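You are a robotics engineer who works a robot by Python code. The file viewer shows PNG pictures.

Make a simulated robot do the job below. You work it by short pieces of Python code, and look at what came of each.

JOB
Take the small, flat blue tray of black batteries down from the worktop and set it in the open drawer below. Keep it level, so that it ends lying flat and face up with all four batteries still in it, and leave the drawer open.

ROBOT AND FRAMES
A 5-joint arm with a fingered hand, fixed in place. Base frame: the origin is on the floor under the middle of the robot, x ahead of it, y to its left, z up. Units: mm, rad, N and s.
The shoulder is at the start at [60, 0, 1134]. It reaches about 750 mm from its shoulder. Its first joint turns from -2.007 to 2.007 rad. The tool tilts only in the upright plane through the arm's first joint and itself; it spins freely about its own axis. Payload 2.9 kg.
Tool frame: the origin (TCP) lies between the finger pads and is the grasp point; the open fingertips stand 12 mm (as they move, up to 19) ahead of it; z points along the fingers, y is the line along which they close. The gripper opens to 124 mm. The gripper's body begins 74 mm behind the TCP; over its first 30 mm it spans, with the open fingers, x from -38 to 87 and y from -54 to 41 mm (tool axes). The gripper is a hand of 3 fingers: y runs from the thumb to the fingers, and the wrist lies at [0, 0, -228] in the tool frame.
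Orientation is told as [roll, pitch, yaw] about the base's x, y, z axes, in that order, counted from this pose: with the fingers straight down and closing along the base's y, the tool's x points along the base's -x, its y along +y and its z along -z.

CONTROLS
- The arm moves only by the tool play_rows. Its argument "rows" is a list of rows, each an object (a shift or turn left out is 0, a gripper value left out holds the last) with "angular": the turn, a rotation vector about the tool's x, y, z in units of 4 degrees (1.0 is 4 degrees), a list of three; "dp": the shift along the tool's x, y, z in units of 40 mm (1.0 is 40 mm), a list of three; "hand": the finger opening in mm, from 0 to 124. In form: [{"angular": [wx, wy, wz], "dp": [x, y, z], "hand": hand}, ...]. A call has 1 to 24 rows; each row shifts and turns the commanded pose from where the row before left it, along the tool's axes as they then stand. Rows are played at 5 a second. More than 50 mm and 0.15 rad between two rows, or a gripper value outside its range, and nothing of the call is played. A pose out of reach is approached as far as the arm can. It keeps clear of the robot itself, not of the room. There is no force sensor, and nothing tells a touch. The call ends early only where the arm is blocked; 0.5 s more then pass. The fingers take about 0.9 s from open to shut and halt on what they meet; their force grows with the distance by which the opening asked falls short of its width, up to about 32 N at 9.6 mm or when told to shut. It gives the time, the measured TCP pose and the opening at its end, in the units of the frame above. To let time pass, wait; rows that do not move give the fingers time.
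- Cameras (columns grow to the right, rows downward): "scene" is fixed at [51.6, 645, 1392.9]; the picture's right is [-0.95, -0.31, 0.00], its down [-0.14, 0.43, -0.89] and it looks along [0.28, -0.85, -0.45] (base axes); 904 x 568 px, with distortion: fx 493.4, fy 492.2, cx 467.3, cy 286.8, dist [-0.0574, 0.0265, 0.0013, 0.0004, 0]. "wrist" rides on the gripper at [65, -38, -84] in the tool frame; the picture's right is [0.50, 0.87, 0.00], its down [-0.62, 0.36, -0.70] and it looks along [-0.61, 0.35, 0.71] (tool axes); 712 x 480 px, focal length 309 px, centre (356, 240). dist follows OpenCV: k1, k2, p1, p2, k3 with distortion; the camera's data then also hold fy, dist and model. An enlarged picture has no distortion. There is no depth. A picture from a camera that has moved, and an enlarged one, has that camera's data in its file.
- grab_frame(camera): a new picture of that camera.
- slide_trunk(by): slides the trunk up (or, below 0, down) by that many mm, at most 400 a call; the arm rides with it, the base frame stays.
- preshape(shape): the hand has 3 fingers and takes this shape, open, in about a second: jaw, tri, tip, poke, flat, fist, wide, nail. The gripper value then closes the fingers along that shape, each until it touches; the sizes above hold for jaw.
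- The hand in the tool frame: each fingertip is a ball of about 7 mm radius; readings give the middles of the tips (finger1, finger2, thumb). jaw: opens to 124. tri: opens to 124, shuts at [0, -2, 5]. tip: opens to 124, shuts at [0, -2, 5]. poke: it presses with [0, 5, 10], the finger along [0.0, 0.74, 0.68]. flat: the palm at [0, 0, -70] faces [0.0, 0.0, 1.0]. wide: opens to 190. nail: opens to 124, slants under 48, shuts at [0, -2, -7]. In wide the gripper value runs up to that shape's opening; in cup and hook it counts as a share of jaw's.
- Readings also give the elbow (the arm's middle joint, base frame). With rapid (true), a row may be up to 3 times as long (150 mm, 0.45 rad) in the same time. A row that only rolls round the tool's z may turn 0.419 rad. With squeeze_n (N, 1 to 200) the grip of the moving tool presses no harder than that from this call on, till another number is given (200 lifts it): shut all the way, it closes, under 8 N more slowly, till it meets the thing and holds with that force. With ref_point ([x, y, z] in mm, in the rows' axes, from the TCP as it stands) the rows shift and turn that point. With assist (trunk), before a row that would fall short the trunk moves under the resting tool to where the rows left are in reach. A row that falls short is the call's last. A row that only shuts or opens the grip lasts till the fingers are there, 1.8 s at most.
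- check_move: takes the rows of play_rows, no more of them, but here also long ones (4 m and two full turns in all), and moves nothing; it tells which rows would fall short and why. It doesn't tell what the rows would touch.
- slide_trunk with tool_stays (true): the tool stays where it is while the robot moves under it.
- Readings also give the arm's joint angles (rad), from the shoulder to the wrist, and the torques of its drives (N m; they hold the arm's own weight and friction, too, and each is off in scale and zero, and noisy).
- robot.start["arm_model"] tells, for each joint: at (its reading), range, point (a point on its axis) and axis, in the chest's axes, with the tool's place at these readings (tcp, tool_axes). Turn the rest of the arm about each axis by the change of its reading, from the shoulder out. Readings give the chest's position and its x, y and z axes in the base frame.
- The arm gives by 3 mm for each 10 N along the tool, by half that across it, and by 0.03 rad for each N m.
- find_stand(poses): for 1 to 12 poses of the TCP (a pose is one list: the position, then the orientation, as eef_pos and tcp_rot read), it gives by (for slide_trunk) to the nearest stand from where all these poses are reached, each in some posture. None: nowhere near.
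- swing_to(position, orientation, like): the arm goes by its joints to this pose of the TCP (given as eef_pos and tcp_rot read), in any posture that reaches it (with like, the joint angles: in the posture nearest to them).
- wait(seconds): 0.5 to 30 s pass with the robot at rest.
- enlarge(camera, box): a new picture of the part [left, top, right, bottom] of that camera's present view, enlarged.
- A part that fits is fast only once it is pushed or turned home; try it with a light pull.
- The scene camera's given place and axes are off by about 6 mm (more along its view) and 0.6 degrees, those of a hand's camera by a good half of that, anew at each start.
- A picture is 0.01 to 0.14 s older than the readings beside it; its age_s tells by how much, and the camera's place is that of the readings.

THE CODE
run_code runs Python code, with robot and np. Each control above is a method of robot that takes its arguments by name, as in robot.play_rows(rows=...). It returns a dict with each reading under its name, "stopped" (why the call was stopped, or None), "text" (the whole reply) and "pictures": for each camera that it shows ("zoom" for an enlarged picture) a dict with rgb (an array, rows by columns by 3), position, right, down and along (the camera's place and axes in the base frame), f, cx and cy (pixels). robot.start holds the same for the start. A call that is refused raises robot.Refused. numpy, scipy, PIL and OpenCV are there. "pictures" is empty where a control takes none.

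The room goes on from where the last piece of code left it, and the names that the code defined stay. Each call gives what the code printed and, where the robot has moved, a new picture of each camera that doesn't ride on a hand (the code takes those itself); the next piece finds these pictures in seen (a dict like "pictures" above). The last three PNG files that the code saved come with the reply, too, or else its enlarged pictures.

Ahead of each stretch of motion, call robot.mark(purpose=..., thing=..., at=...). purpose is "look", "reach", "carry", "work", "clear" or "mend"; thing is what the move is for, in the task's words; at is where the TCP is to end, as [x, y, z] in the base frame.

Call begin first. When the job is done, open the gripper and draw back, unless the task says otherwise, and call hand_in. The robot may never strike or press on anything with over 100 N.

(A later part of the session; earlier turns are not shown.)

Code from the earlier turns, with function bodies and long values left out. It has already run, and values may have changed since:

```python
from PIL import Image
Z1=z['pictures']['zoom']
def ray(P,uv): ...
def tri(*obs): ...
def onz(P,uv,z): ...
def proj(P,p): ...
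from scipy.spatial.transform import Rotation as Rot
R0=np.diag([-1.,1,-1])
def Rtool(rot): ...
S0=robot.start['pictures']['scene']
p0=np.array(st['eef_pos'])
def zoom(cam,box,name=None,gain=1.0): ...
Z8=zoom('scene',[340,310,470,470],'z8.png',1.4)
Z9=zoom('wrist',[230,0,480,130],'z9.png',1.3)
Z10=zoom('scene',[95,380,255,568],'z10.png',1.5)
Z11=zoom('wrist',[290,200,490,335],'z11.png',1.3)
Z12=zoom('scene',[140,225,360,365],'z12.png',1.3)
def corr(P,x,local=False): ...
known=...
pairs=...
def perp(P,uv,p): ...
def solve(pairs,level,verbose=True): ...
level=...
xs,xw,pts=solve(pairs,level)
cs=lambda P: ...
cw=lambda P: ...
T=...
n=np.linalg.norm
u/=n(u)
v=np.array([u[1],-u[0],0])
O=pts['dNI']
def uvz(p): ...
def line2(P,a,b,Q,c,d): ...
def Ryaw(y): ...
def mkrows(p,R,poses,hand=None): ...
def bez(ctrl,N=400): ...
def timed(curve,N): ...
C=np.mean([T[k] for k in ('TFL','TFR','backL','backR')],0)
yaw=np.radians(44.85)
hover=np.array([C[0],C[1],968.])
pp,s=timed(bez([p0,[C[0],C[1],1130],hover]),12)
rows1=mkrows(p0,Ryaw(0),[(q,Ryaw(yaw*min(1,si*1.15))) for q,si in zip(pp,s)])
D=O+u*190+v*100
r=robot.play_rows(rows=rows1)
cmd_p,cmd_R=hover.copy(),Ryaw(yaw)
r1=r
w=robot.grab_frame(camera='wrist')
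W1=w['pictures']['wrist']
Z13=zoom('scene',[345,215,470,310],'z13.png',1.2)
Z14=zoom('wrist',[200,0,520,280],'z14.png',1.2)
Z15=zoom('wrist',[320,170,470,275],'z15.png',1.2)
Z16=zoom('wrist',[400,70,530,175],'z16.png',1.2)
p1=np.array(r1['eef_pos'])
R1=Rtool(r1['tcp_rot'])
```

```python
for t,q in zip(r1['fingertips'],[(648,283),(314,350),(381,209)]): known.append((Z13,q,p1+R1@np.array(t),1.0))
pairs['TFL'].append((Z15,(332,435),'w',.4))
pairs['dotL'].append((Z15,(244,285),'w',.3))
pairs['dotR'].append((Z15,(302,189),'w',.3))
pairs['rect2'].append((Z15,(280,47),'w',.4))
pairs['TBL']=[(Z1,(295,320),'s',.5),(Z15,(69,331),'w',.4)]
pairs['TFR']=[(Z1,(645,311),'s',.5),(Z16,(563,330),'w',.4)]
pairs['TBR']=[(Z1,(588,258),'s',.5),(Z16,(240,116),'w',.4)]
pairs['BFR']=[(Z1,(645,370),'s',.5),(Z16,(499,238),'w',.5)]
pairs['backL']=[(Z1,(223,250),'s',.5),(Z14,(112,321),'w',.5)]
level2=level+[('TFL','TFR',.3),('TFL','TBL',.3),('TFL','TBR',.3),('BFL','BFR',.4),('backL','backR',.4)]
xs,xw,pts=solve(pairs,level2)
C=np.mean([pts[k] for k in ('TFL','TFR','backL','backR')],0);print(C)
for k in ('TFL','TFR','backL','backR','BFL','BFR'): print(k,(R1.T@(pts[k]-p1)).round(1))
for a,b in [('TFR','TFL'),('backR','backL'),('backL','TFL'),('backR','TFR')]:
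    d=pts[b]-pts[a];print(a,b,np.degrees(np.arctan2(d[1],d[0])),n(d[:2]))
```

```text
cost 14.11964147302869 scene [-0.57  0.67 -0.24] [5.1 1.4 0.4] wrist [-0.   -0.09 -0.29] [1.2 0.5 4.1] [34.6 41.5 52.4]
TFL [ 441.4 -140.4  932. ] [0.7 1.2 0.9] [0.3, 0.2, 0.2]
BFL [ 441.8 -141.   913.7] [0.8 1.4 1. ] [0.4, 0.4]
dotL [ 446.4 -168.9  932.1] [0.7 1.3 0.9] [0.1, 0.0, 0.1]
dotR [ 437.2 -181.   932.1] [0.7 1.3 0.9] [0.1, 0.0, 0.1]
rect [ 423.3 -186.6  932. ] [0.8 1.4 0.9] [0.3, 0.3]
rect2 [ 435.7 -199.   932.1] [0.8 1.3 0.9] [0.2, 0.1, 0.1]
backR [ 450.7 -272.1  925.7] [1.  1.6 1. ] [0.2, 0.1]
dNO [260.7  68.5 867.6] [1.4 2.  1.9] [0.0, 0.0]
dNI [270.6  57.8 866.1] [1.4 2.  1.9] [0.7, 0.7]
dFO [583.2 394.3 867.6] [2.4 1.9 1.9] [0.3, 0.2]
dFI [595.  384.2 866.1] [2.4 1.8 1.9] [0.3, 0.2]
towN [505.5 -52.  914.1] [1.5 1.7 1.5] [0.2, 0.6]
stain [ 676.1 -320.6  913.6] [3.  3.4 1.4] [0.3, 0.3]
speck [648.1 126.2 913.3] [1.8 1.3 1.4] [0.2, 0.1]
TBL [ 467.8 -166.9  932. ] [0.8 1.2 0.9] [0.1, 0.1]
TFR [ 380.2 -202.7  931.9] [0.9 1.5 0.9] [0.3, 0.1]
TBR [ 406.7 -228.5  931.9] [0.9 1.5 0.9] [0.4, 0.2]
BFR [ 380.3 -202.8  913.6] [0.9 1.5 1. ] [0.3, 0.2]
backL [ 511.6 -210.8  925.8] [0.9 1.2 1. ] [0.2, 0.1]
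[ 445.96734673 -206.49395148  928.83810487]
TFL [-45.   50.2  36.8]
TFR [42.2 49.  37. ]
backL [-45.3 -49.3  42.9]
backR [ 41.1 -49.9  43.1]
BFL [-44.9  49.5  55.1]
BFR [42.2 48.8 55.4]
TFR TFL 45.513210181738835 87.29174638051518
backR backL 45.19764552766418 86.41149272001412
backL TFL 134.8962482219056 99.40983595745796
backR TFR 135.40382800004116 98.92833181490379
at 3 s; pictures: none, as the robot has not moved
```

```python
yaw2=np.radians(45.3)
G=np.array([C[0],C[1],927.0])+Ryaw(yaw2)[:,1]*1.6
Gc=G-(p1-hover)*0.8
pp,s=timed(bez([cmd_p,[Gc[0],Gc[1],950],Gc]),5)
rows=mkrows(cmd_p,cmd_R,[(q,Ryaw(yaw+(yaw2-yaw)*si)) for q,si in zip(pp,s)])
robot.mark(purpose='reach',thing='blue tray of batteries',at=G.round(1).tolist())
r2=robot.play_rows(rows=rows);print(G,r2['text'])
cmd_p,cmd_R=Gc.copy(),Ryaw(yaw2)
w=robot.grab_frame(camera='wrist');W2=w['pictures']['wrist']
Image.fromarray(W2['rgb']).save('w2.png')
Z17=zoom('scene',[360,240,460,310],'z17.png',1.2)
```

```text
[ 444.83006757 -205.36851996  927.        ] time: 4.7
eef_pos: [444.6, -203.9, 927.0]
tcp_rot: [0.005, 0.002, 0.789]
finger_gap: 124.1
shape: jaw
fingertips: [[58.5, 34.1, 4.2], [-59.2, 34.1, 4.5], [0.1, -69.0, 4.7]]
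joint angles: [0.489, 0.906, 0.0, 1.435, 0.0, 0.806, -2.852]
joint torques: [-0.02, -9.37, -0.09, -2.67, 0.01, -0.08, -0.05]
elbow: [281.0, -115.5, 1289.2]
joints allow a turn about the tool's z of: [5.76, 0.0]
trunk travel left (down, up): [-675.0, 315.0]
chest position: [1.7, -0.1, 1134.5]
chest axes: [[1.0, 0.0, -0.0009], [0.0, 1.0, -0.0002], [0.0009, 0.0002, 1.0]]
at 5 s; pictures: scene, w2.png, z17.png
```

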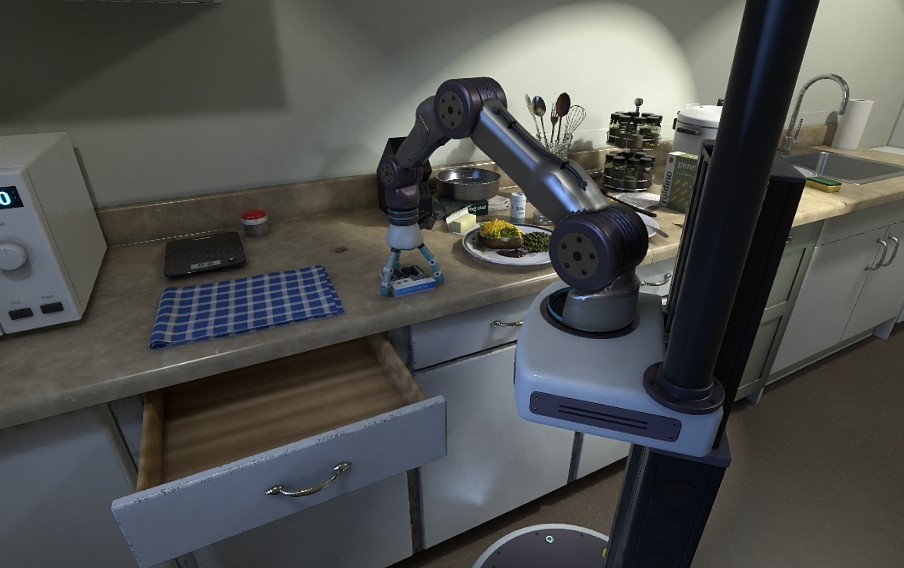

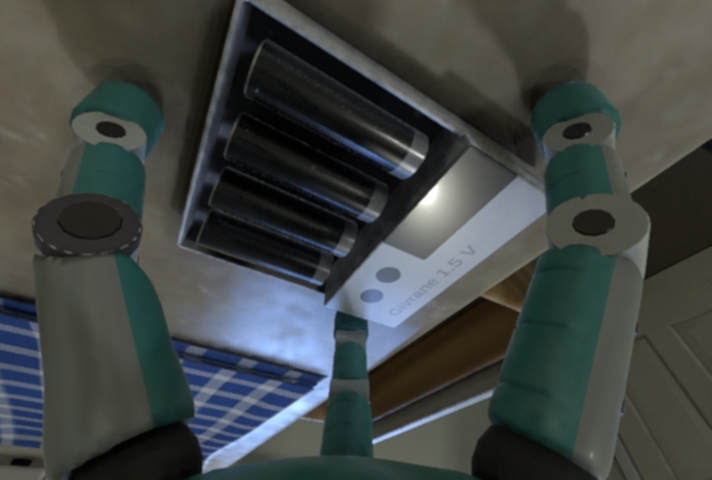

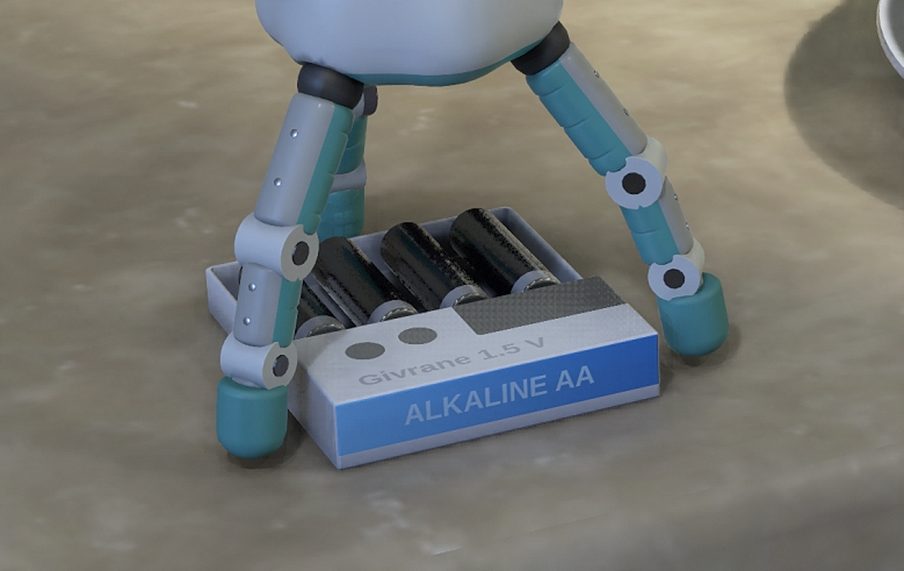

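```python
robot.mark(purpose='reach',thing='blue tray of batteries',at=G.round(1).tolist())
r3=robot.play_rows(rows=[{'hand':108},{'hand':92}],squeeze_n=12);print(r3['text'])
w=robot.grab_frame(camera='wrist');W3=w['pictures']['wrist']
Image.fromarray(W3['rgb']).save('w3.png')
Z18=zoom('scene',[360,240,460,310],'z18.png',1.2)
```

```text
time: 6.2
eef_pos: [445.8, -204.4, 927.2]
tcp_rot: [0.004, 0.002, 0.789]
finger_gap: 103.9
shape: jaw
fingertips: [[48.1, 28.2, 7.8], [-47.2, 28.3, 6.1], [-1.0, -54.9, 7.1]]
joint angles: [0.489, 0.906, 0.0, 1.433, 0.0, 0.805, -2.85]
joint torques: [-0.08, -8.22, -0.15, -2.59, -0.04, 0.19, -0.02]
elbow: [281.0, -115.5, 1289.2]
joints allow a turn about the tool's z of: [5.76, 0.0]
trunk travel left (down, up): [-675.0, 315.0]
chest position: [1.6, -0.1, 1134.5]
chest axes: [[1.0, 0.0, -0.0008], [0.0, 1.0, -0.0002], [0.0008, 0.0002, 1.0]]
at 6 s; pictures: scene, w3.png, z18.png
```

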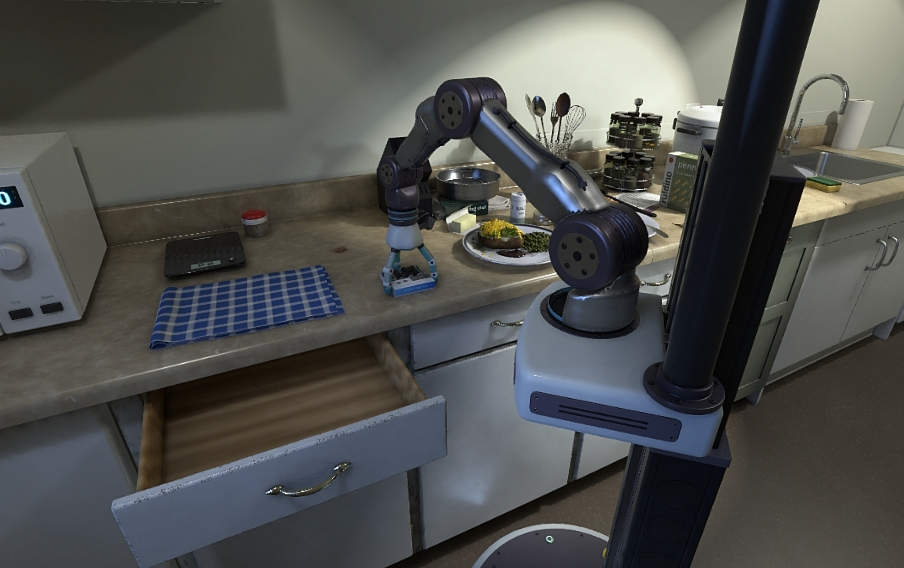

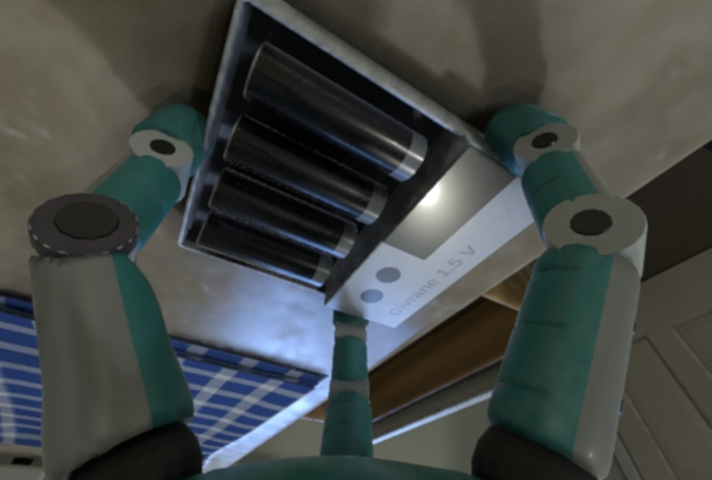

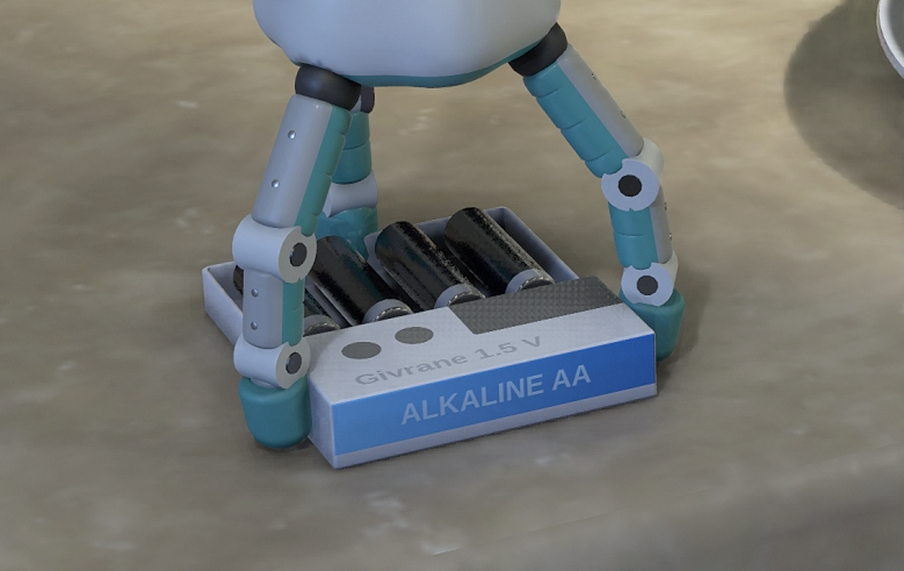

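```python
L=cmd_p+np.array([0,0,45.])
pp,s=timed(bez([cmd_p,L]),5)
rows=mkrows(cmd_p,cmd_R,[(q,cmd_R) for q in pp])
robot.mark(purpose='carry',thing='blue tray of batteries',at=L.round(1).tolist())
r4=robot.play_rows(rows=rows);print(r4['text'])
cmd_p=L.copy()
W4=robot.grab_frame(camera='wrist')['pictures']['wrist']
Image.fromarray(W4['rgb']).save('w4.png')
Z19=zoom('scene',[355,215,465,300],'z19.png',1.2)
u=pts['dFO']-pts['dNO'];u[2]=0;u/=n(u);v=np.array([u[1],-u[0],0]);O=pts['dNI'];print(u,v)
def onu(P,uv,uu):
    o,d=ray(P,uv);return uvz(o+d*(uu-(o-O)@u)/(d@u))
print('far floor line',line2(cs(Z10),(424,40),(415,310),cw(Z11),(180,211),(543,151)))
print('far wall top inner',line2(cs(Z10),(383,45),(357,325),cw(Z11),(220,305),(575,250)))
print('worktop lower edge',line2(cs(Z12),(455,571),(904,457),cw(Z11),(85,0),(235,340)))
for uu in (430,433): print(uu,[onu(cw(Z11),q,uu) for q in [(180,211),(360,181),(543,151)]])
for uu in (26,29): print(uu,[onu(cs(Z8),q,uu) for q in [(316,100),(385,218),(455,335)]])
```

```text
time: 7.7
eef_pos: [444.9, -204.1, 973.0]
tcp_rot: [0.005, 0.002, 0.789]
finger_gap: 103.5
shape: jaw
fingertips: [[48.1, 28.2, 7.8], [-47.2, 28.3, 6.1], [-1.0, -54.9, 7.1]]
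joint angles: [0.489, 0.817, 0.0, 1.4, 0.0, 0.93, -2.85]
joint torques: [-0.17, -8.76, -0.28, -3.64, -0.05, -0.03, 0.0]
elbow: [272.7, -112.1, 1309.8]
joints allow a turn about the tool's z of: [5.76, 0.0]
trunk travel left (down, up): [-675.0, 315.0]
chest position: [1.7, -0.1, 1134.5]
chest axes: [[1.0, 0.0, -0.0009], [0.0, 1.0, -0.0002], [0.0009, 0.0002, 1.0]]
[0.70354531 0.71065041 0.        ] [ 0.71065041 -0.70354531  0.        ]
far floor line [array([434.2, 249.9, 759. ]), array([431.1,  13.5, 765.5])]
far wall top inner [array([432. , 220.1, 843.9]), array([433.1,  10.6, 844.1])]
worktop lower edge [array([172. , 205.5, 878.3]), array([423.5, 208.2, 877.4])]
430 [array([430. , 248.4, 763. ]), array([430. , 128.1, 764.6]), array([430. ,  13.6, 766.5])]
433 [array([433. , 249.5, 760.1]), array([433. , 128.4, 761.7]), array([433. ,  13.2, 763.7])]
26 [array([ 26. , 348.8, 778.2]), array([ 26. , 218.8, 773.8]), array([ 26. , 108.7, 772.2])]
29 [array([ 29. , 336.9, 786.1]), array([ 29. , 208.6, 781.8]), array([ 29. ,  99.9, 780.2])]
at 8 s; pictures: scene, w4.png, z19.png
```

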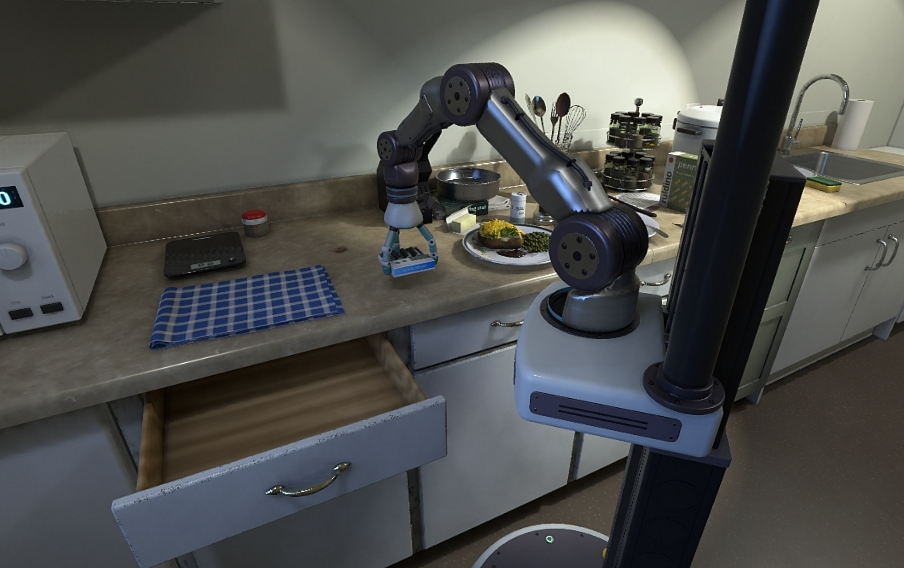

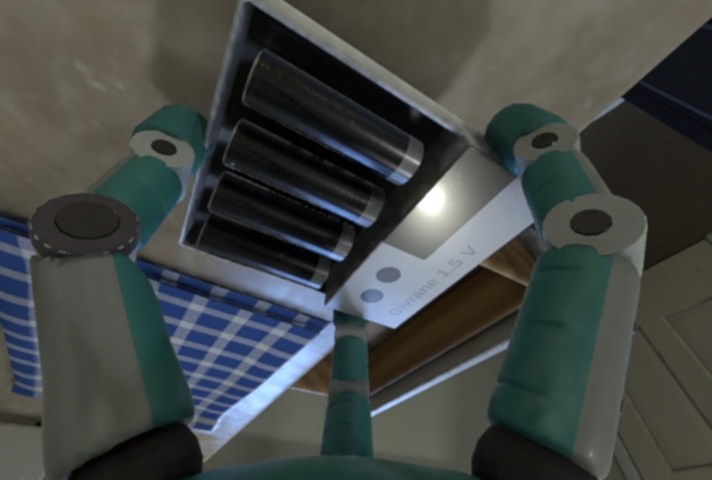

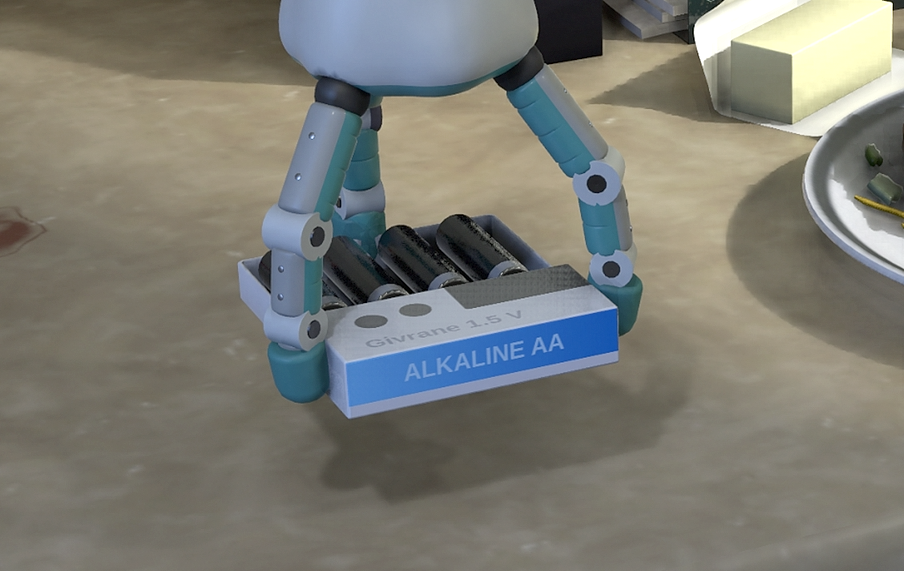

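```python
def B(uu,vv,z):
    q=O+u*uu+v*vv;q[2]=z;return q
H=B(175,102,813)
curve=bez([cmd_p,B(120,148,975),B(175,102,1010),B(175,102,930),H])
pp,s=timed(curve,20)
worst=1e9
for q in curve:
    a=uvz(q)
    for dv,dz in [(66,-15),(75,30),(70,75)]:
        vv,zz=a[1]+dv,a[2]+dz
        worst=min(worst,np.hypot(max(205-vv,0),max(zz-914,0)))
print('least clearance to worktop',worst)
rows=mkrows(cmd_p,cmd_R,[(q,cmd_R) for q in pp])
print([round(40*n(r['dp'])) for r in rows]);print([uvz(q).tolist() for q in pp[::2]])
ck=robot.check_move(rows=rows);print(ck['text'])
if worst>25 and 'every row is in reach' in ck['text']:
    robot.mark(purpose='carry',thing='blue tray of batteries',at=H.round(1).tolist())
    r5=robot.play_rows(rows=rows);print(r5['text'])
    cmd_p=H.copy()
    W5=robot.grab_frame(camera='wrist')['pictures']['wrist']
    Image.fromarray(W5['rgb']).save('w5.png')
    Z20=zoom('scene',[240,320,420,450],'z20.png',1.4)
```

```text
least clearance to worktop 27.0667692937299
[3, 8, 13, 18, 23, 27, 30, 32, 34, 35, 35, 34, 32, 30, 27, 23, 18, 13, 8, 3]
[[-61.9, 306.4, 971.4], [-45.7, 292.3, 971.8], [-14.8, 265.4, 973.2], [27.7, 228.5, 975.8], [77.8, 185.3, 978.5], [130.4, 140.0, 974.1], [167.2, 108.6, 933.6], [174.2, 102.7, 878.2], [175.0, 102.0, 837.3], [175.0, 102.0, 815.7]]
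every row is in reach
fingertips at the last pose, as now bent (base frame): [[413.0, 96.0, 806.0], [481.0, 164.0, 807.0], [506.0, 72.0, 806.0]]
time: 12.2
eef_pos: [467.5, 110.9, 813.9]
tcp_rot: [-0.001, 0.0, 0.791]
finger_gap: 103.5
shape: jaw
fingertips: [[48.1, 28.2, 7.8], [-47.2, 28.3, 6.1], [-1.0, -54.9, 7.1]]
joint angles: [-0.264, 1.15, 0.0, 1.484, 0.0, 0.506, -2.098]
joint torques: [0.05, -10.18, -0.01, -2.16, -0.03, -0.02, -0.02]
elbow: [332.8, 70.1, 1221.9]
joints allow a turn about the tool's z of: [5.061, -0.873]
trunk travel left (down, up): [-675.0, 315.0]
chest position: [0.6, 2.3, 1133.5]
chest axes: [[1.0, 0.0, -0.0012], [0.0, 1.0, -0.0016], [0.0012, 0.0016, 1.0]]
at 12 s; pictures: scene, w5.png, z20.png
```

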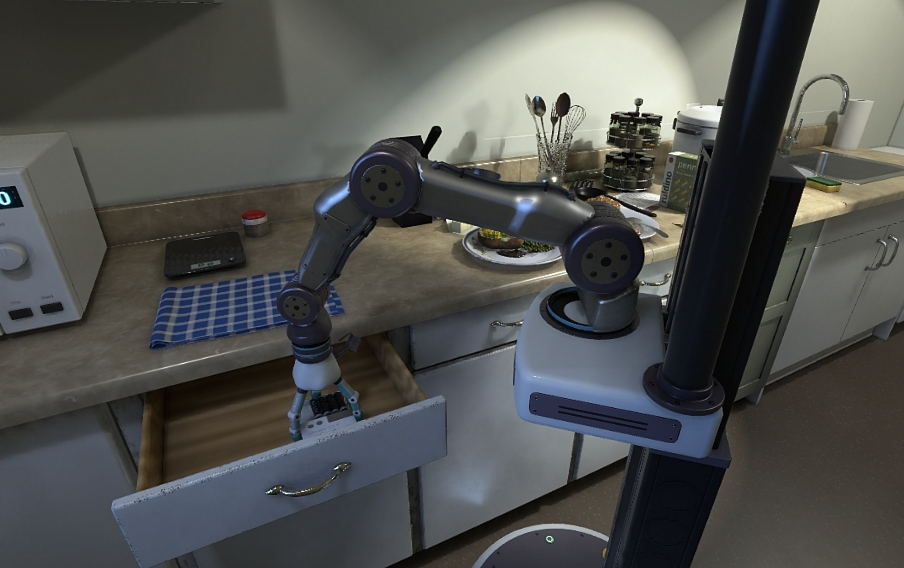

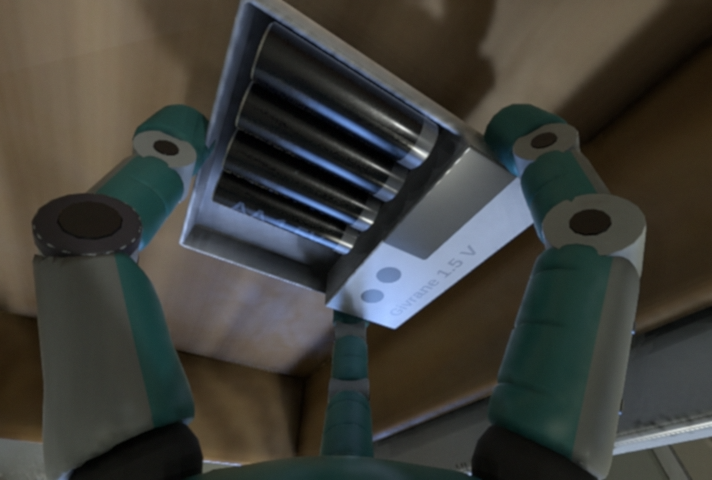

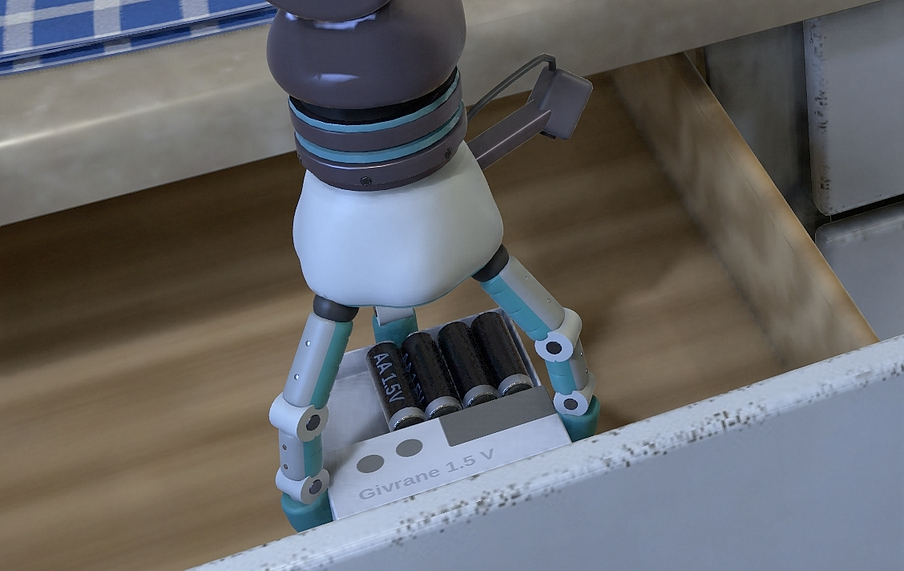

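```python
Z21=zoom('wrist',[170,310,350,440],'z21.png',1.8)
Z22=zoom('wrist',[560,20,712,160],'z22.png',1.8)
print(Z21['f'],Z21['cx'],Z21['cy'])
c=tri((cw(W5),(303,377)),(cw(Z11),(543,151)));print(c,uvz(c[0]))
print('far floor',line2(cw(Z11),(180,211),(543,151),cw(W5),(0,313),(303,377)))
print('far floor scene',line2(cs(Z10),(424,40),(415,310),cw(W5),(0,313),(303,377)))
```

```text
1140.3 710.5 -258.5
(array([590.5, 361.7, 757.3]), [1.3, 1.3]) [441.   13.5 757.3]
far floor [array([424.4, 268.8, 767.9]), array([437.3,  16.2, 759.7])]
far floor scene [array([432.8, 272.4, 764.5]), array([432.1,  18.1, 761.8])]
at 12 s; pictures: z21.png, z22.png
```

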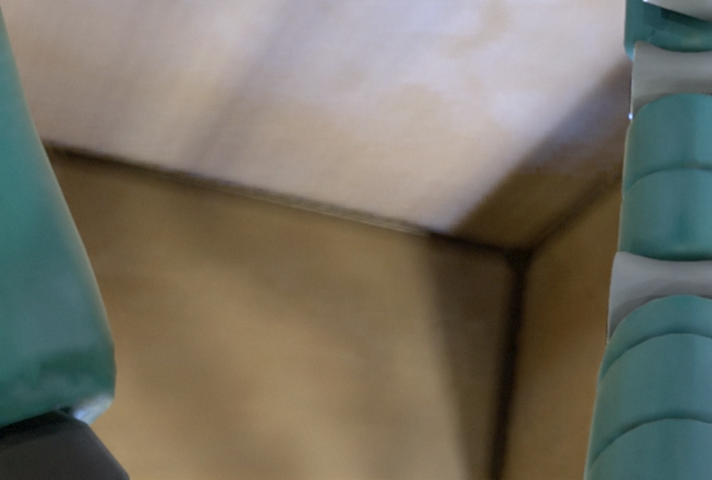

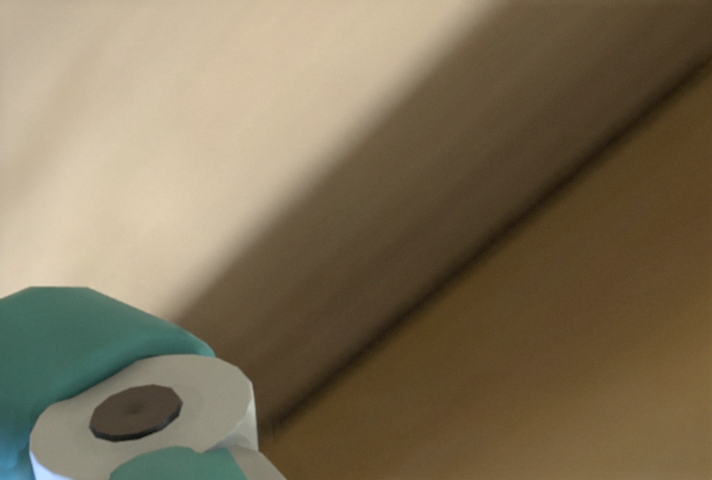

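```python
print('front floor',line2(cw(Z9),(552,124),(588,478),cw(Z22),(280,425),(712,55)))
print('front floor',line2(cw(Z11),(533,0),(543,151),cw(Z22),(280,425),(712,55)))
print('far floor scene',line2(cs(Z10),(424,40),(415,310),cw(Z21),(50,148),(518,255)))
print('far floor w',line2(cw(Z11),(180,211),(543,151),cw(Z21),(50,148),(518,255)))
c=tri((cw(Z21),(518,255)),(cw(Z11),(543,151)));print(c,uvz(c[0]))
p5=np.array(r5['eef_pos']);R5=Rtool(r5['tcp_rot'])
for nm,a,b in [('dotL',(370,464),(372,296)),('dotR',(409,447),(388,275))]:
    c=tri((cs(Z20),a),(cw(W5),b));print(nm,c,(R5.T@(c[0]-p5)).round(1))
p3=np.array(r3['eef_pos']);R3=Rtool(r3['tcp_rot'])
for nm,a,b in [('dotL',(361,350),(372,296)),('dotR',(414,335),(388,275))]:
    c=tri((cs(Z18),a),(cw(W3),b));print(nm,c,(R3.T@(c[0]-p3)).round(1))
```

```text
front floor [array([119. ,  10.1, 759.4]), array([ 69.8,  10.1, 758.7])]
front floor [array([119.4,   3.8, 752.7]), array([ 67.1,   2.1, 750.2])]
far floor scene [array([432.6, 143.8, 762.8]), array([431.5,  17. , 763.9])]
far floor w [array([431.3, 143.8, 763.3]), array([433.6,  16.3, 763.1])]
(array([587.9, 358.6, 761. ]), [1.2, 1.2]) [437.   13.9 761. ]
dotL (array([467.6, 146.5, 818.6]), [0.4, 0.4]) [-25.4  25.   -4.7]
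dotR (array([458.6, 134.3, 818.8]), [0.4, 0.4]) [-10.4  22.8  -4.9]
dotL (array([ 446.8, -168.6,  932.2]), [0.3, 0.3]) [-26.1  24.5  -5. ]
dotR (array([ 437.8, -180.6,  932.3]), [0.2, 0.2]) [-11.2  22.5  -5. ]
at 12 s; pictures: none, as the robot has not moved
```

```python
E=cmd_p.copy();E[2]=774.0
zs=[809,799,788,780,776,774.0]
rows=mkrows(cmd_p,cmd_R,[(np.array([E[0],E[1],z]),cmd_R) for z in zs])
robot.mark(purpose='carry',thing='blue tray of batteries',at=E.round(1).tolist())
r6=robot.play_rows(rows=rows);print(r6['text'])
cmd_p=E.copy()
W6=robot.grab_frame(camera='wrist')['pictures']['wrist']
Image.fromarray(W6['rgb']).save('w6.png')
Z23=zoom('scene',[270,370,390,460],'z23.png',1.4)
```

```text
time: 13.9
eef_pos: [467.9, 111.6, 775.7]
tcp_rot: [0.0, 0.002, 0.791]
finger_gap: 102.2
shape: jaw
fingertips: [[48.5, 27.9, 5.4], [-47.2, 28.3, 6.1], [-1.0, -54.9, 7.1]]
joint angles: [-0.264, 1.265, 0.0, 1.41, 0.0, 0.466, -2.096]
joint torques: [0.22, -8.36, -0.11, -1.12, 0.0, -0.2, -0.05]
elbow: [341.9, 75.3, 1189.9]
joints allow a turn about the tool's z of: [5.061, -0.873]
trunk travel left (down, up): [-675.0, 315.0]
chest position: [1.7, 1.7, 1134.2]
chest axes: [[1.0, 0.0001, -0.0006], [-0.0001, 1.0, -0.0016], [0.0006, 0.0016, 1.0]]
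at 14 s; pictures: scene, w6.png, z23.png
```

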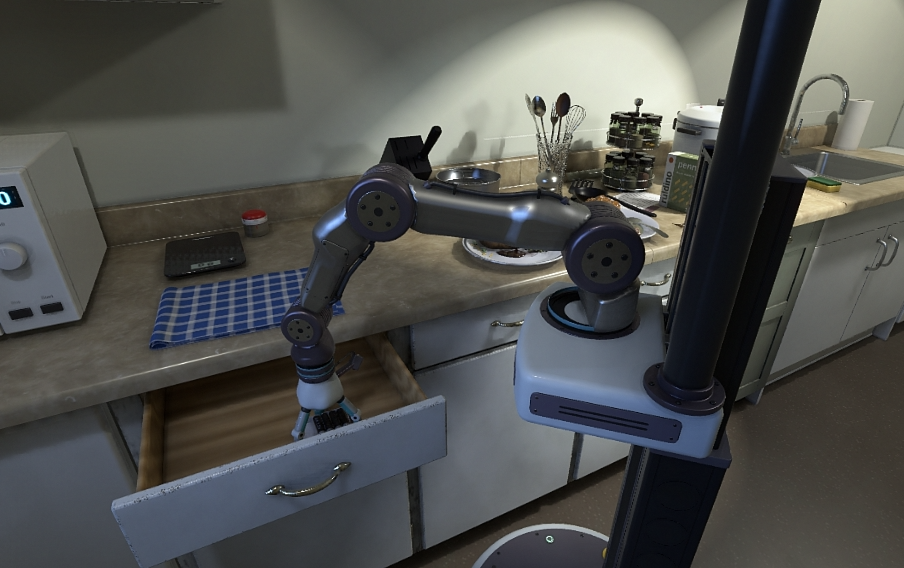

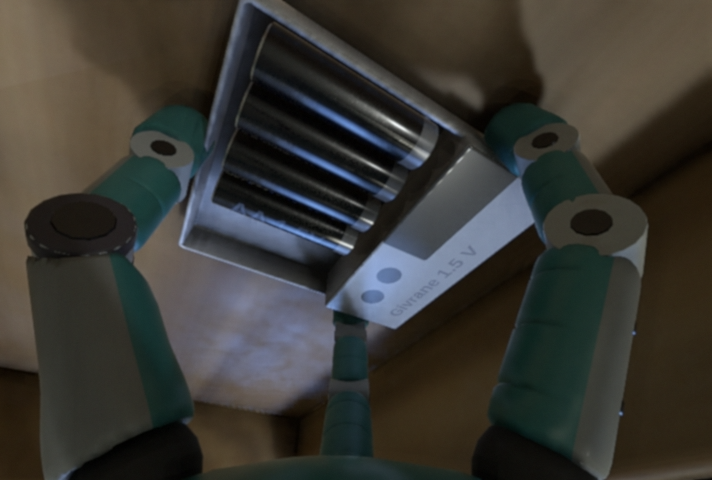

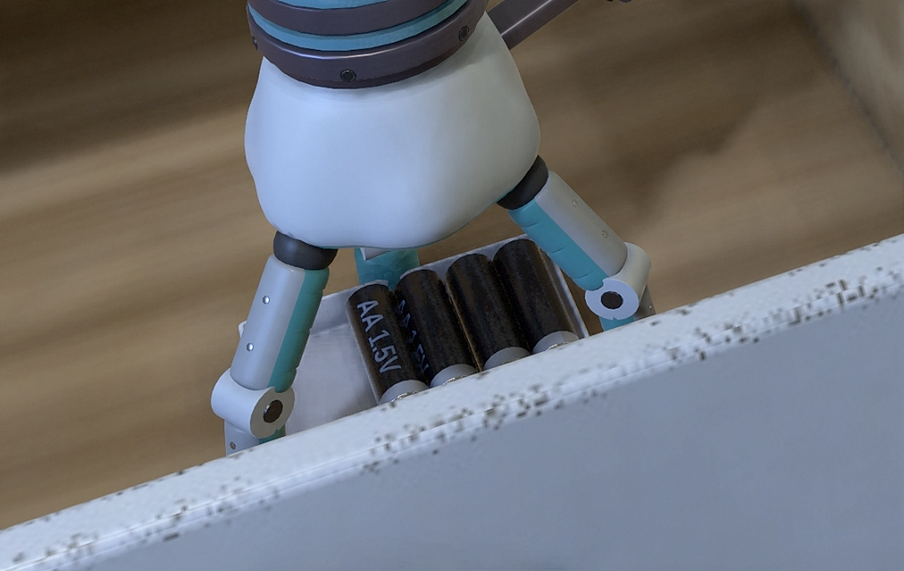

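```python
robot.mark(purpose='clear',thing='blue tray of batteries',at=E.round(1).tolist())
r7=robot.play_rows(rows=[{'hand':110},{'hand':124}]);print(r7['text'])
W7=robot.grab_frame(camera='wrist')['pictures']['wrist']
Image.fromarray(W7['rgb']).save('w7.png')
```

```text
time: 15.6
eef_pos: [466.8, 111.8, 773.4]
tcp_rot: [-0.001, 0.0, 0.791]
finger_gap: 123.8
shape: jaw
fingertips: [[59.9, 35.0, 5.0], [-59.5, 35.0, 5.4], [0.0, -68.7, 4.8]]
joint angles: [-0.264, 1.267, 0.0, 1.415, 0.0, 0.457, -2.098]
joint torques: [-0.11, -9.77, -0.14, -2.16, -0.03, 0.02, 0.0]
elbow: [338.3, 78.7, 1189.6]
joints allow a turn about the tool's z of: [5.061, -0.873]
trunk travel left (down, up): [-675.0, 315.0]
chest position: [2.2, 1.6, 1134.1]
chest axes: [[1.0, 0.0, -0.0011], [0.0, 1.0, -0.0016], [0.0011, 0.0016, 1.0]]
at 16 s; pictures: scene, w7.png
```

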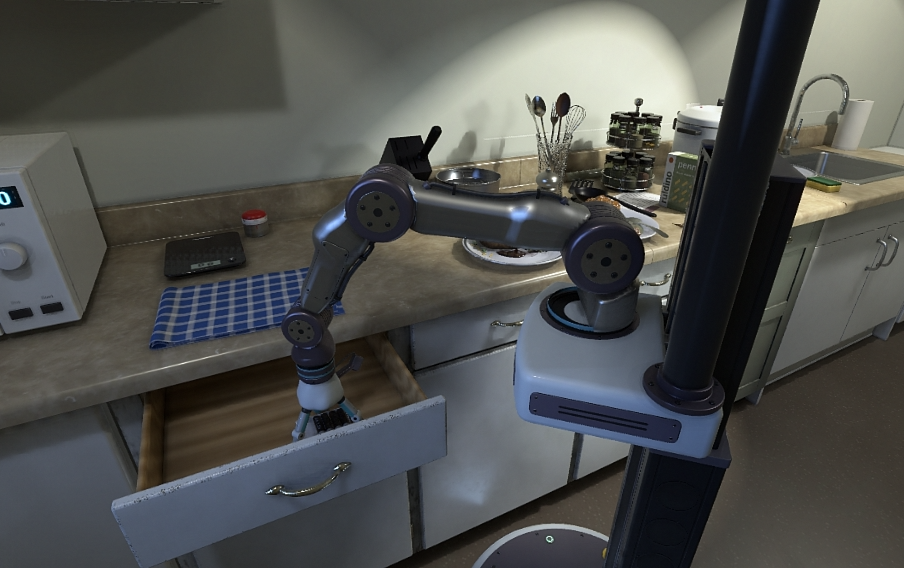

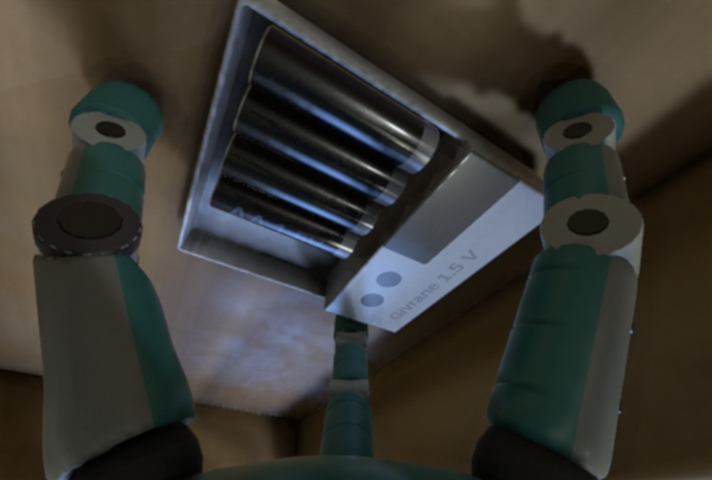

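```python
U=cmd_p.copy();U[2]=990.
pp,s=timed(bez([cmd_p,U]),10)
rows=mkrows(cmd_p,cmd_R,[(q,cmd_R) for q in pp])
robot.mark(purpose='clear',thing='blue tray of batteries',at=U.round(1).tolist())
r8=robot.play_rows(rows=rows);print(r8['text'])
cmd_p=U.copy()
W8=robot.grab_frame(camera='wrist')['pictures']['wrist']
Image.fromarray(W8['rgb']).save('w8.png')
Z24=zoom('scene',[270,370,390,460],'z24.png',1.4)
Z25=zoom('scene',[90,300,490,568],'z25.png',1.0)
```

```text
time: 18.3
eef_pos: [467.4, 111.1, 990.8]
tcp_rot: [-0.001, 0.0, 0.791]
finger_gap: 123.6
shape: jaw
fingertips: [[59.9, 35.0, 5.0], [-59.1, 33.8, 4.7], [0.0, -68.7, 4.8]]
joint angles: [-0.262, 0.737, 0.0, 1.485, 0.0, 0.916, -2.1]
joint torques: [0.15, -7.96, -0.14, -3.23, -0.02, -0.01, -0.03]
elbow: [273.7, 58.5, 1328.9]
joints allow a turn about the tool's z of: [5.061, -0.873]
trunk travel left (down, up): [-675.0, 315.0]
chest position: [2.0, 1.6, 1134.1]
chest axes: [[1.0, 0.0, -0.0009], [0.0, 1.0, -0.0016], [0.0009, 0.0016, 1.0]]
at 18 s; pictures: scene, w8.png, z24.png, z25.png
```

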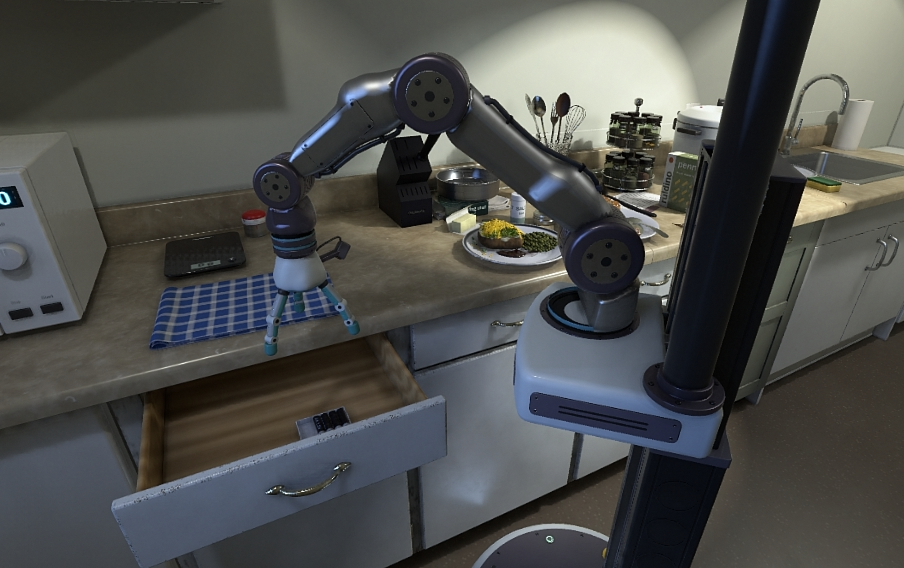

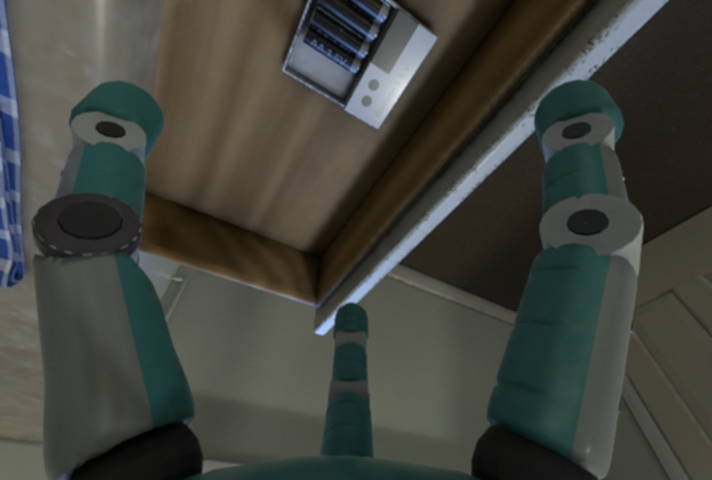

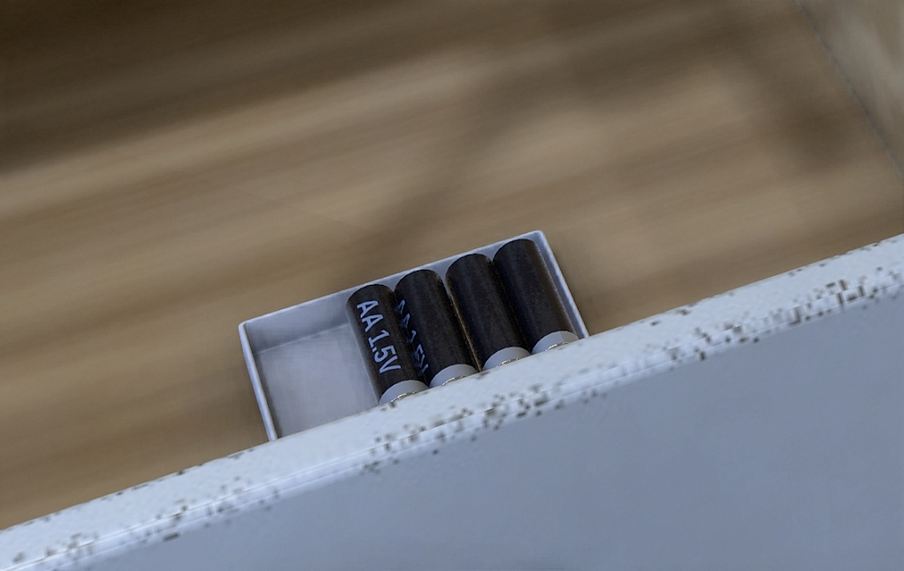

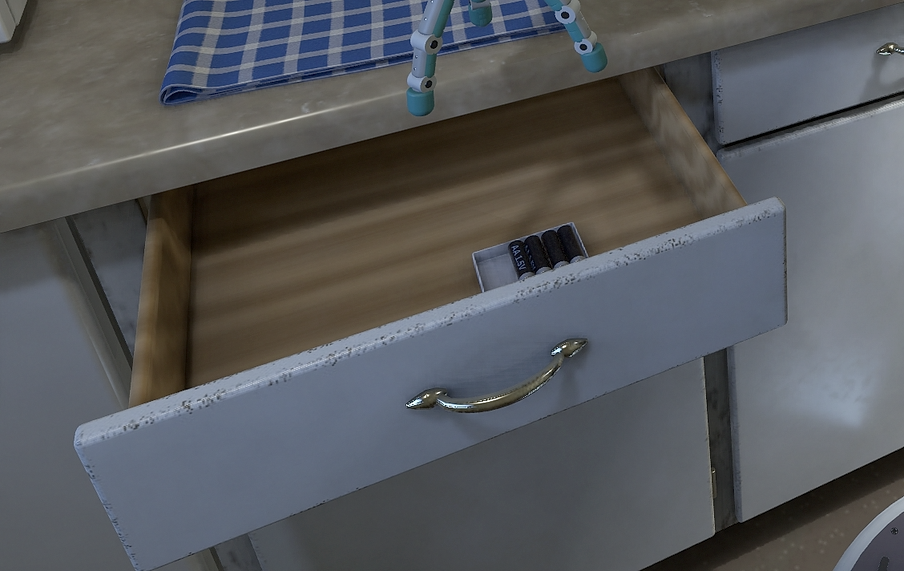

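Request:
hand_in()

```text
Handed in.
```

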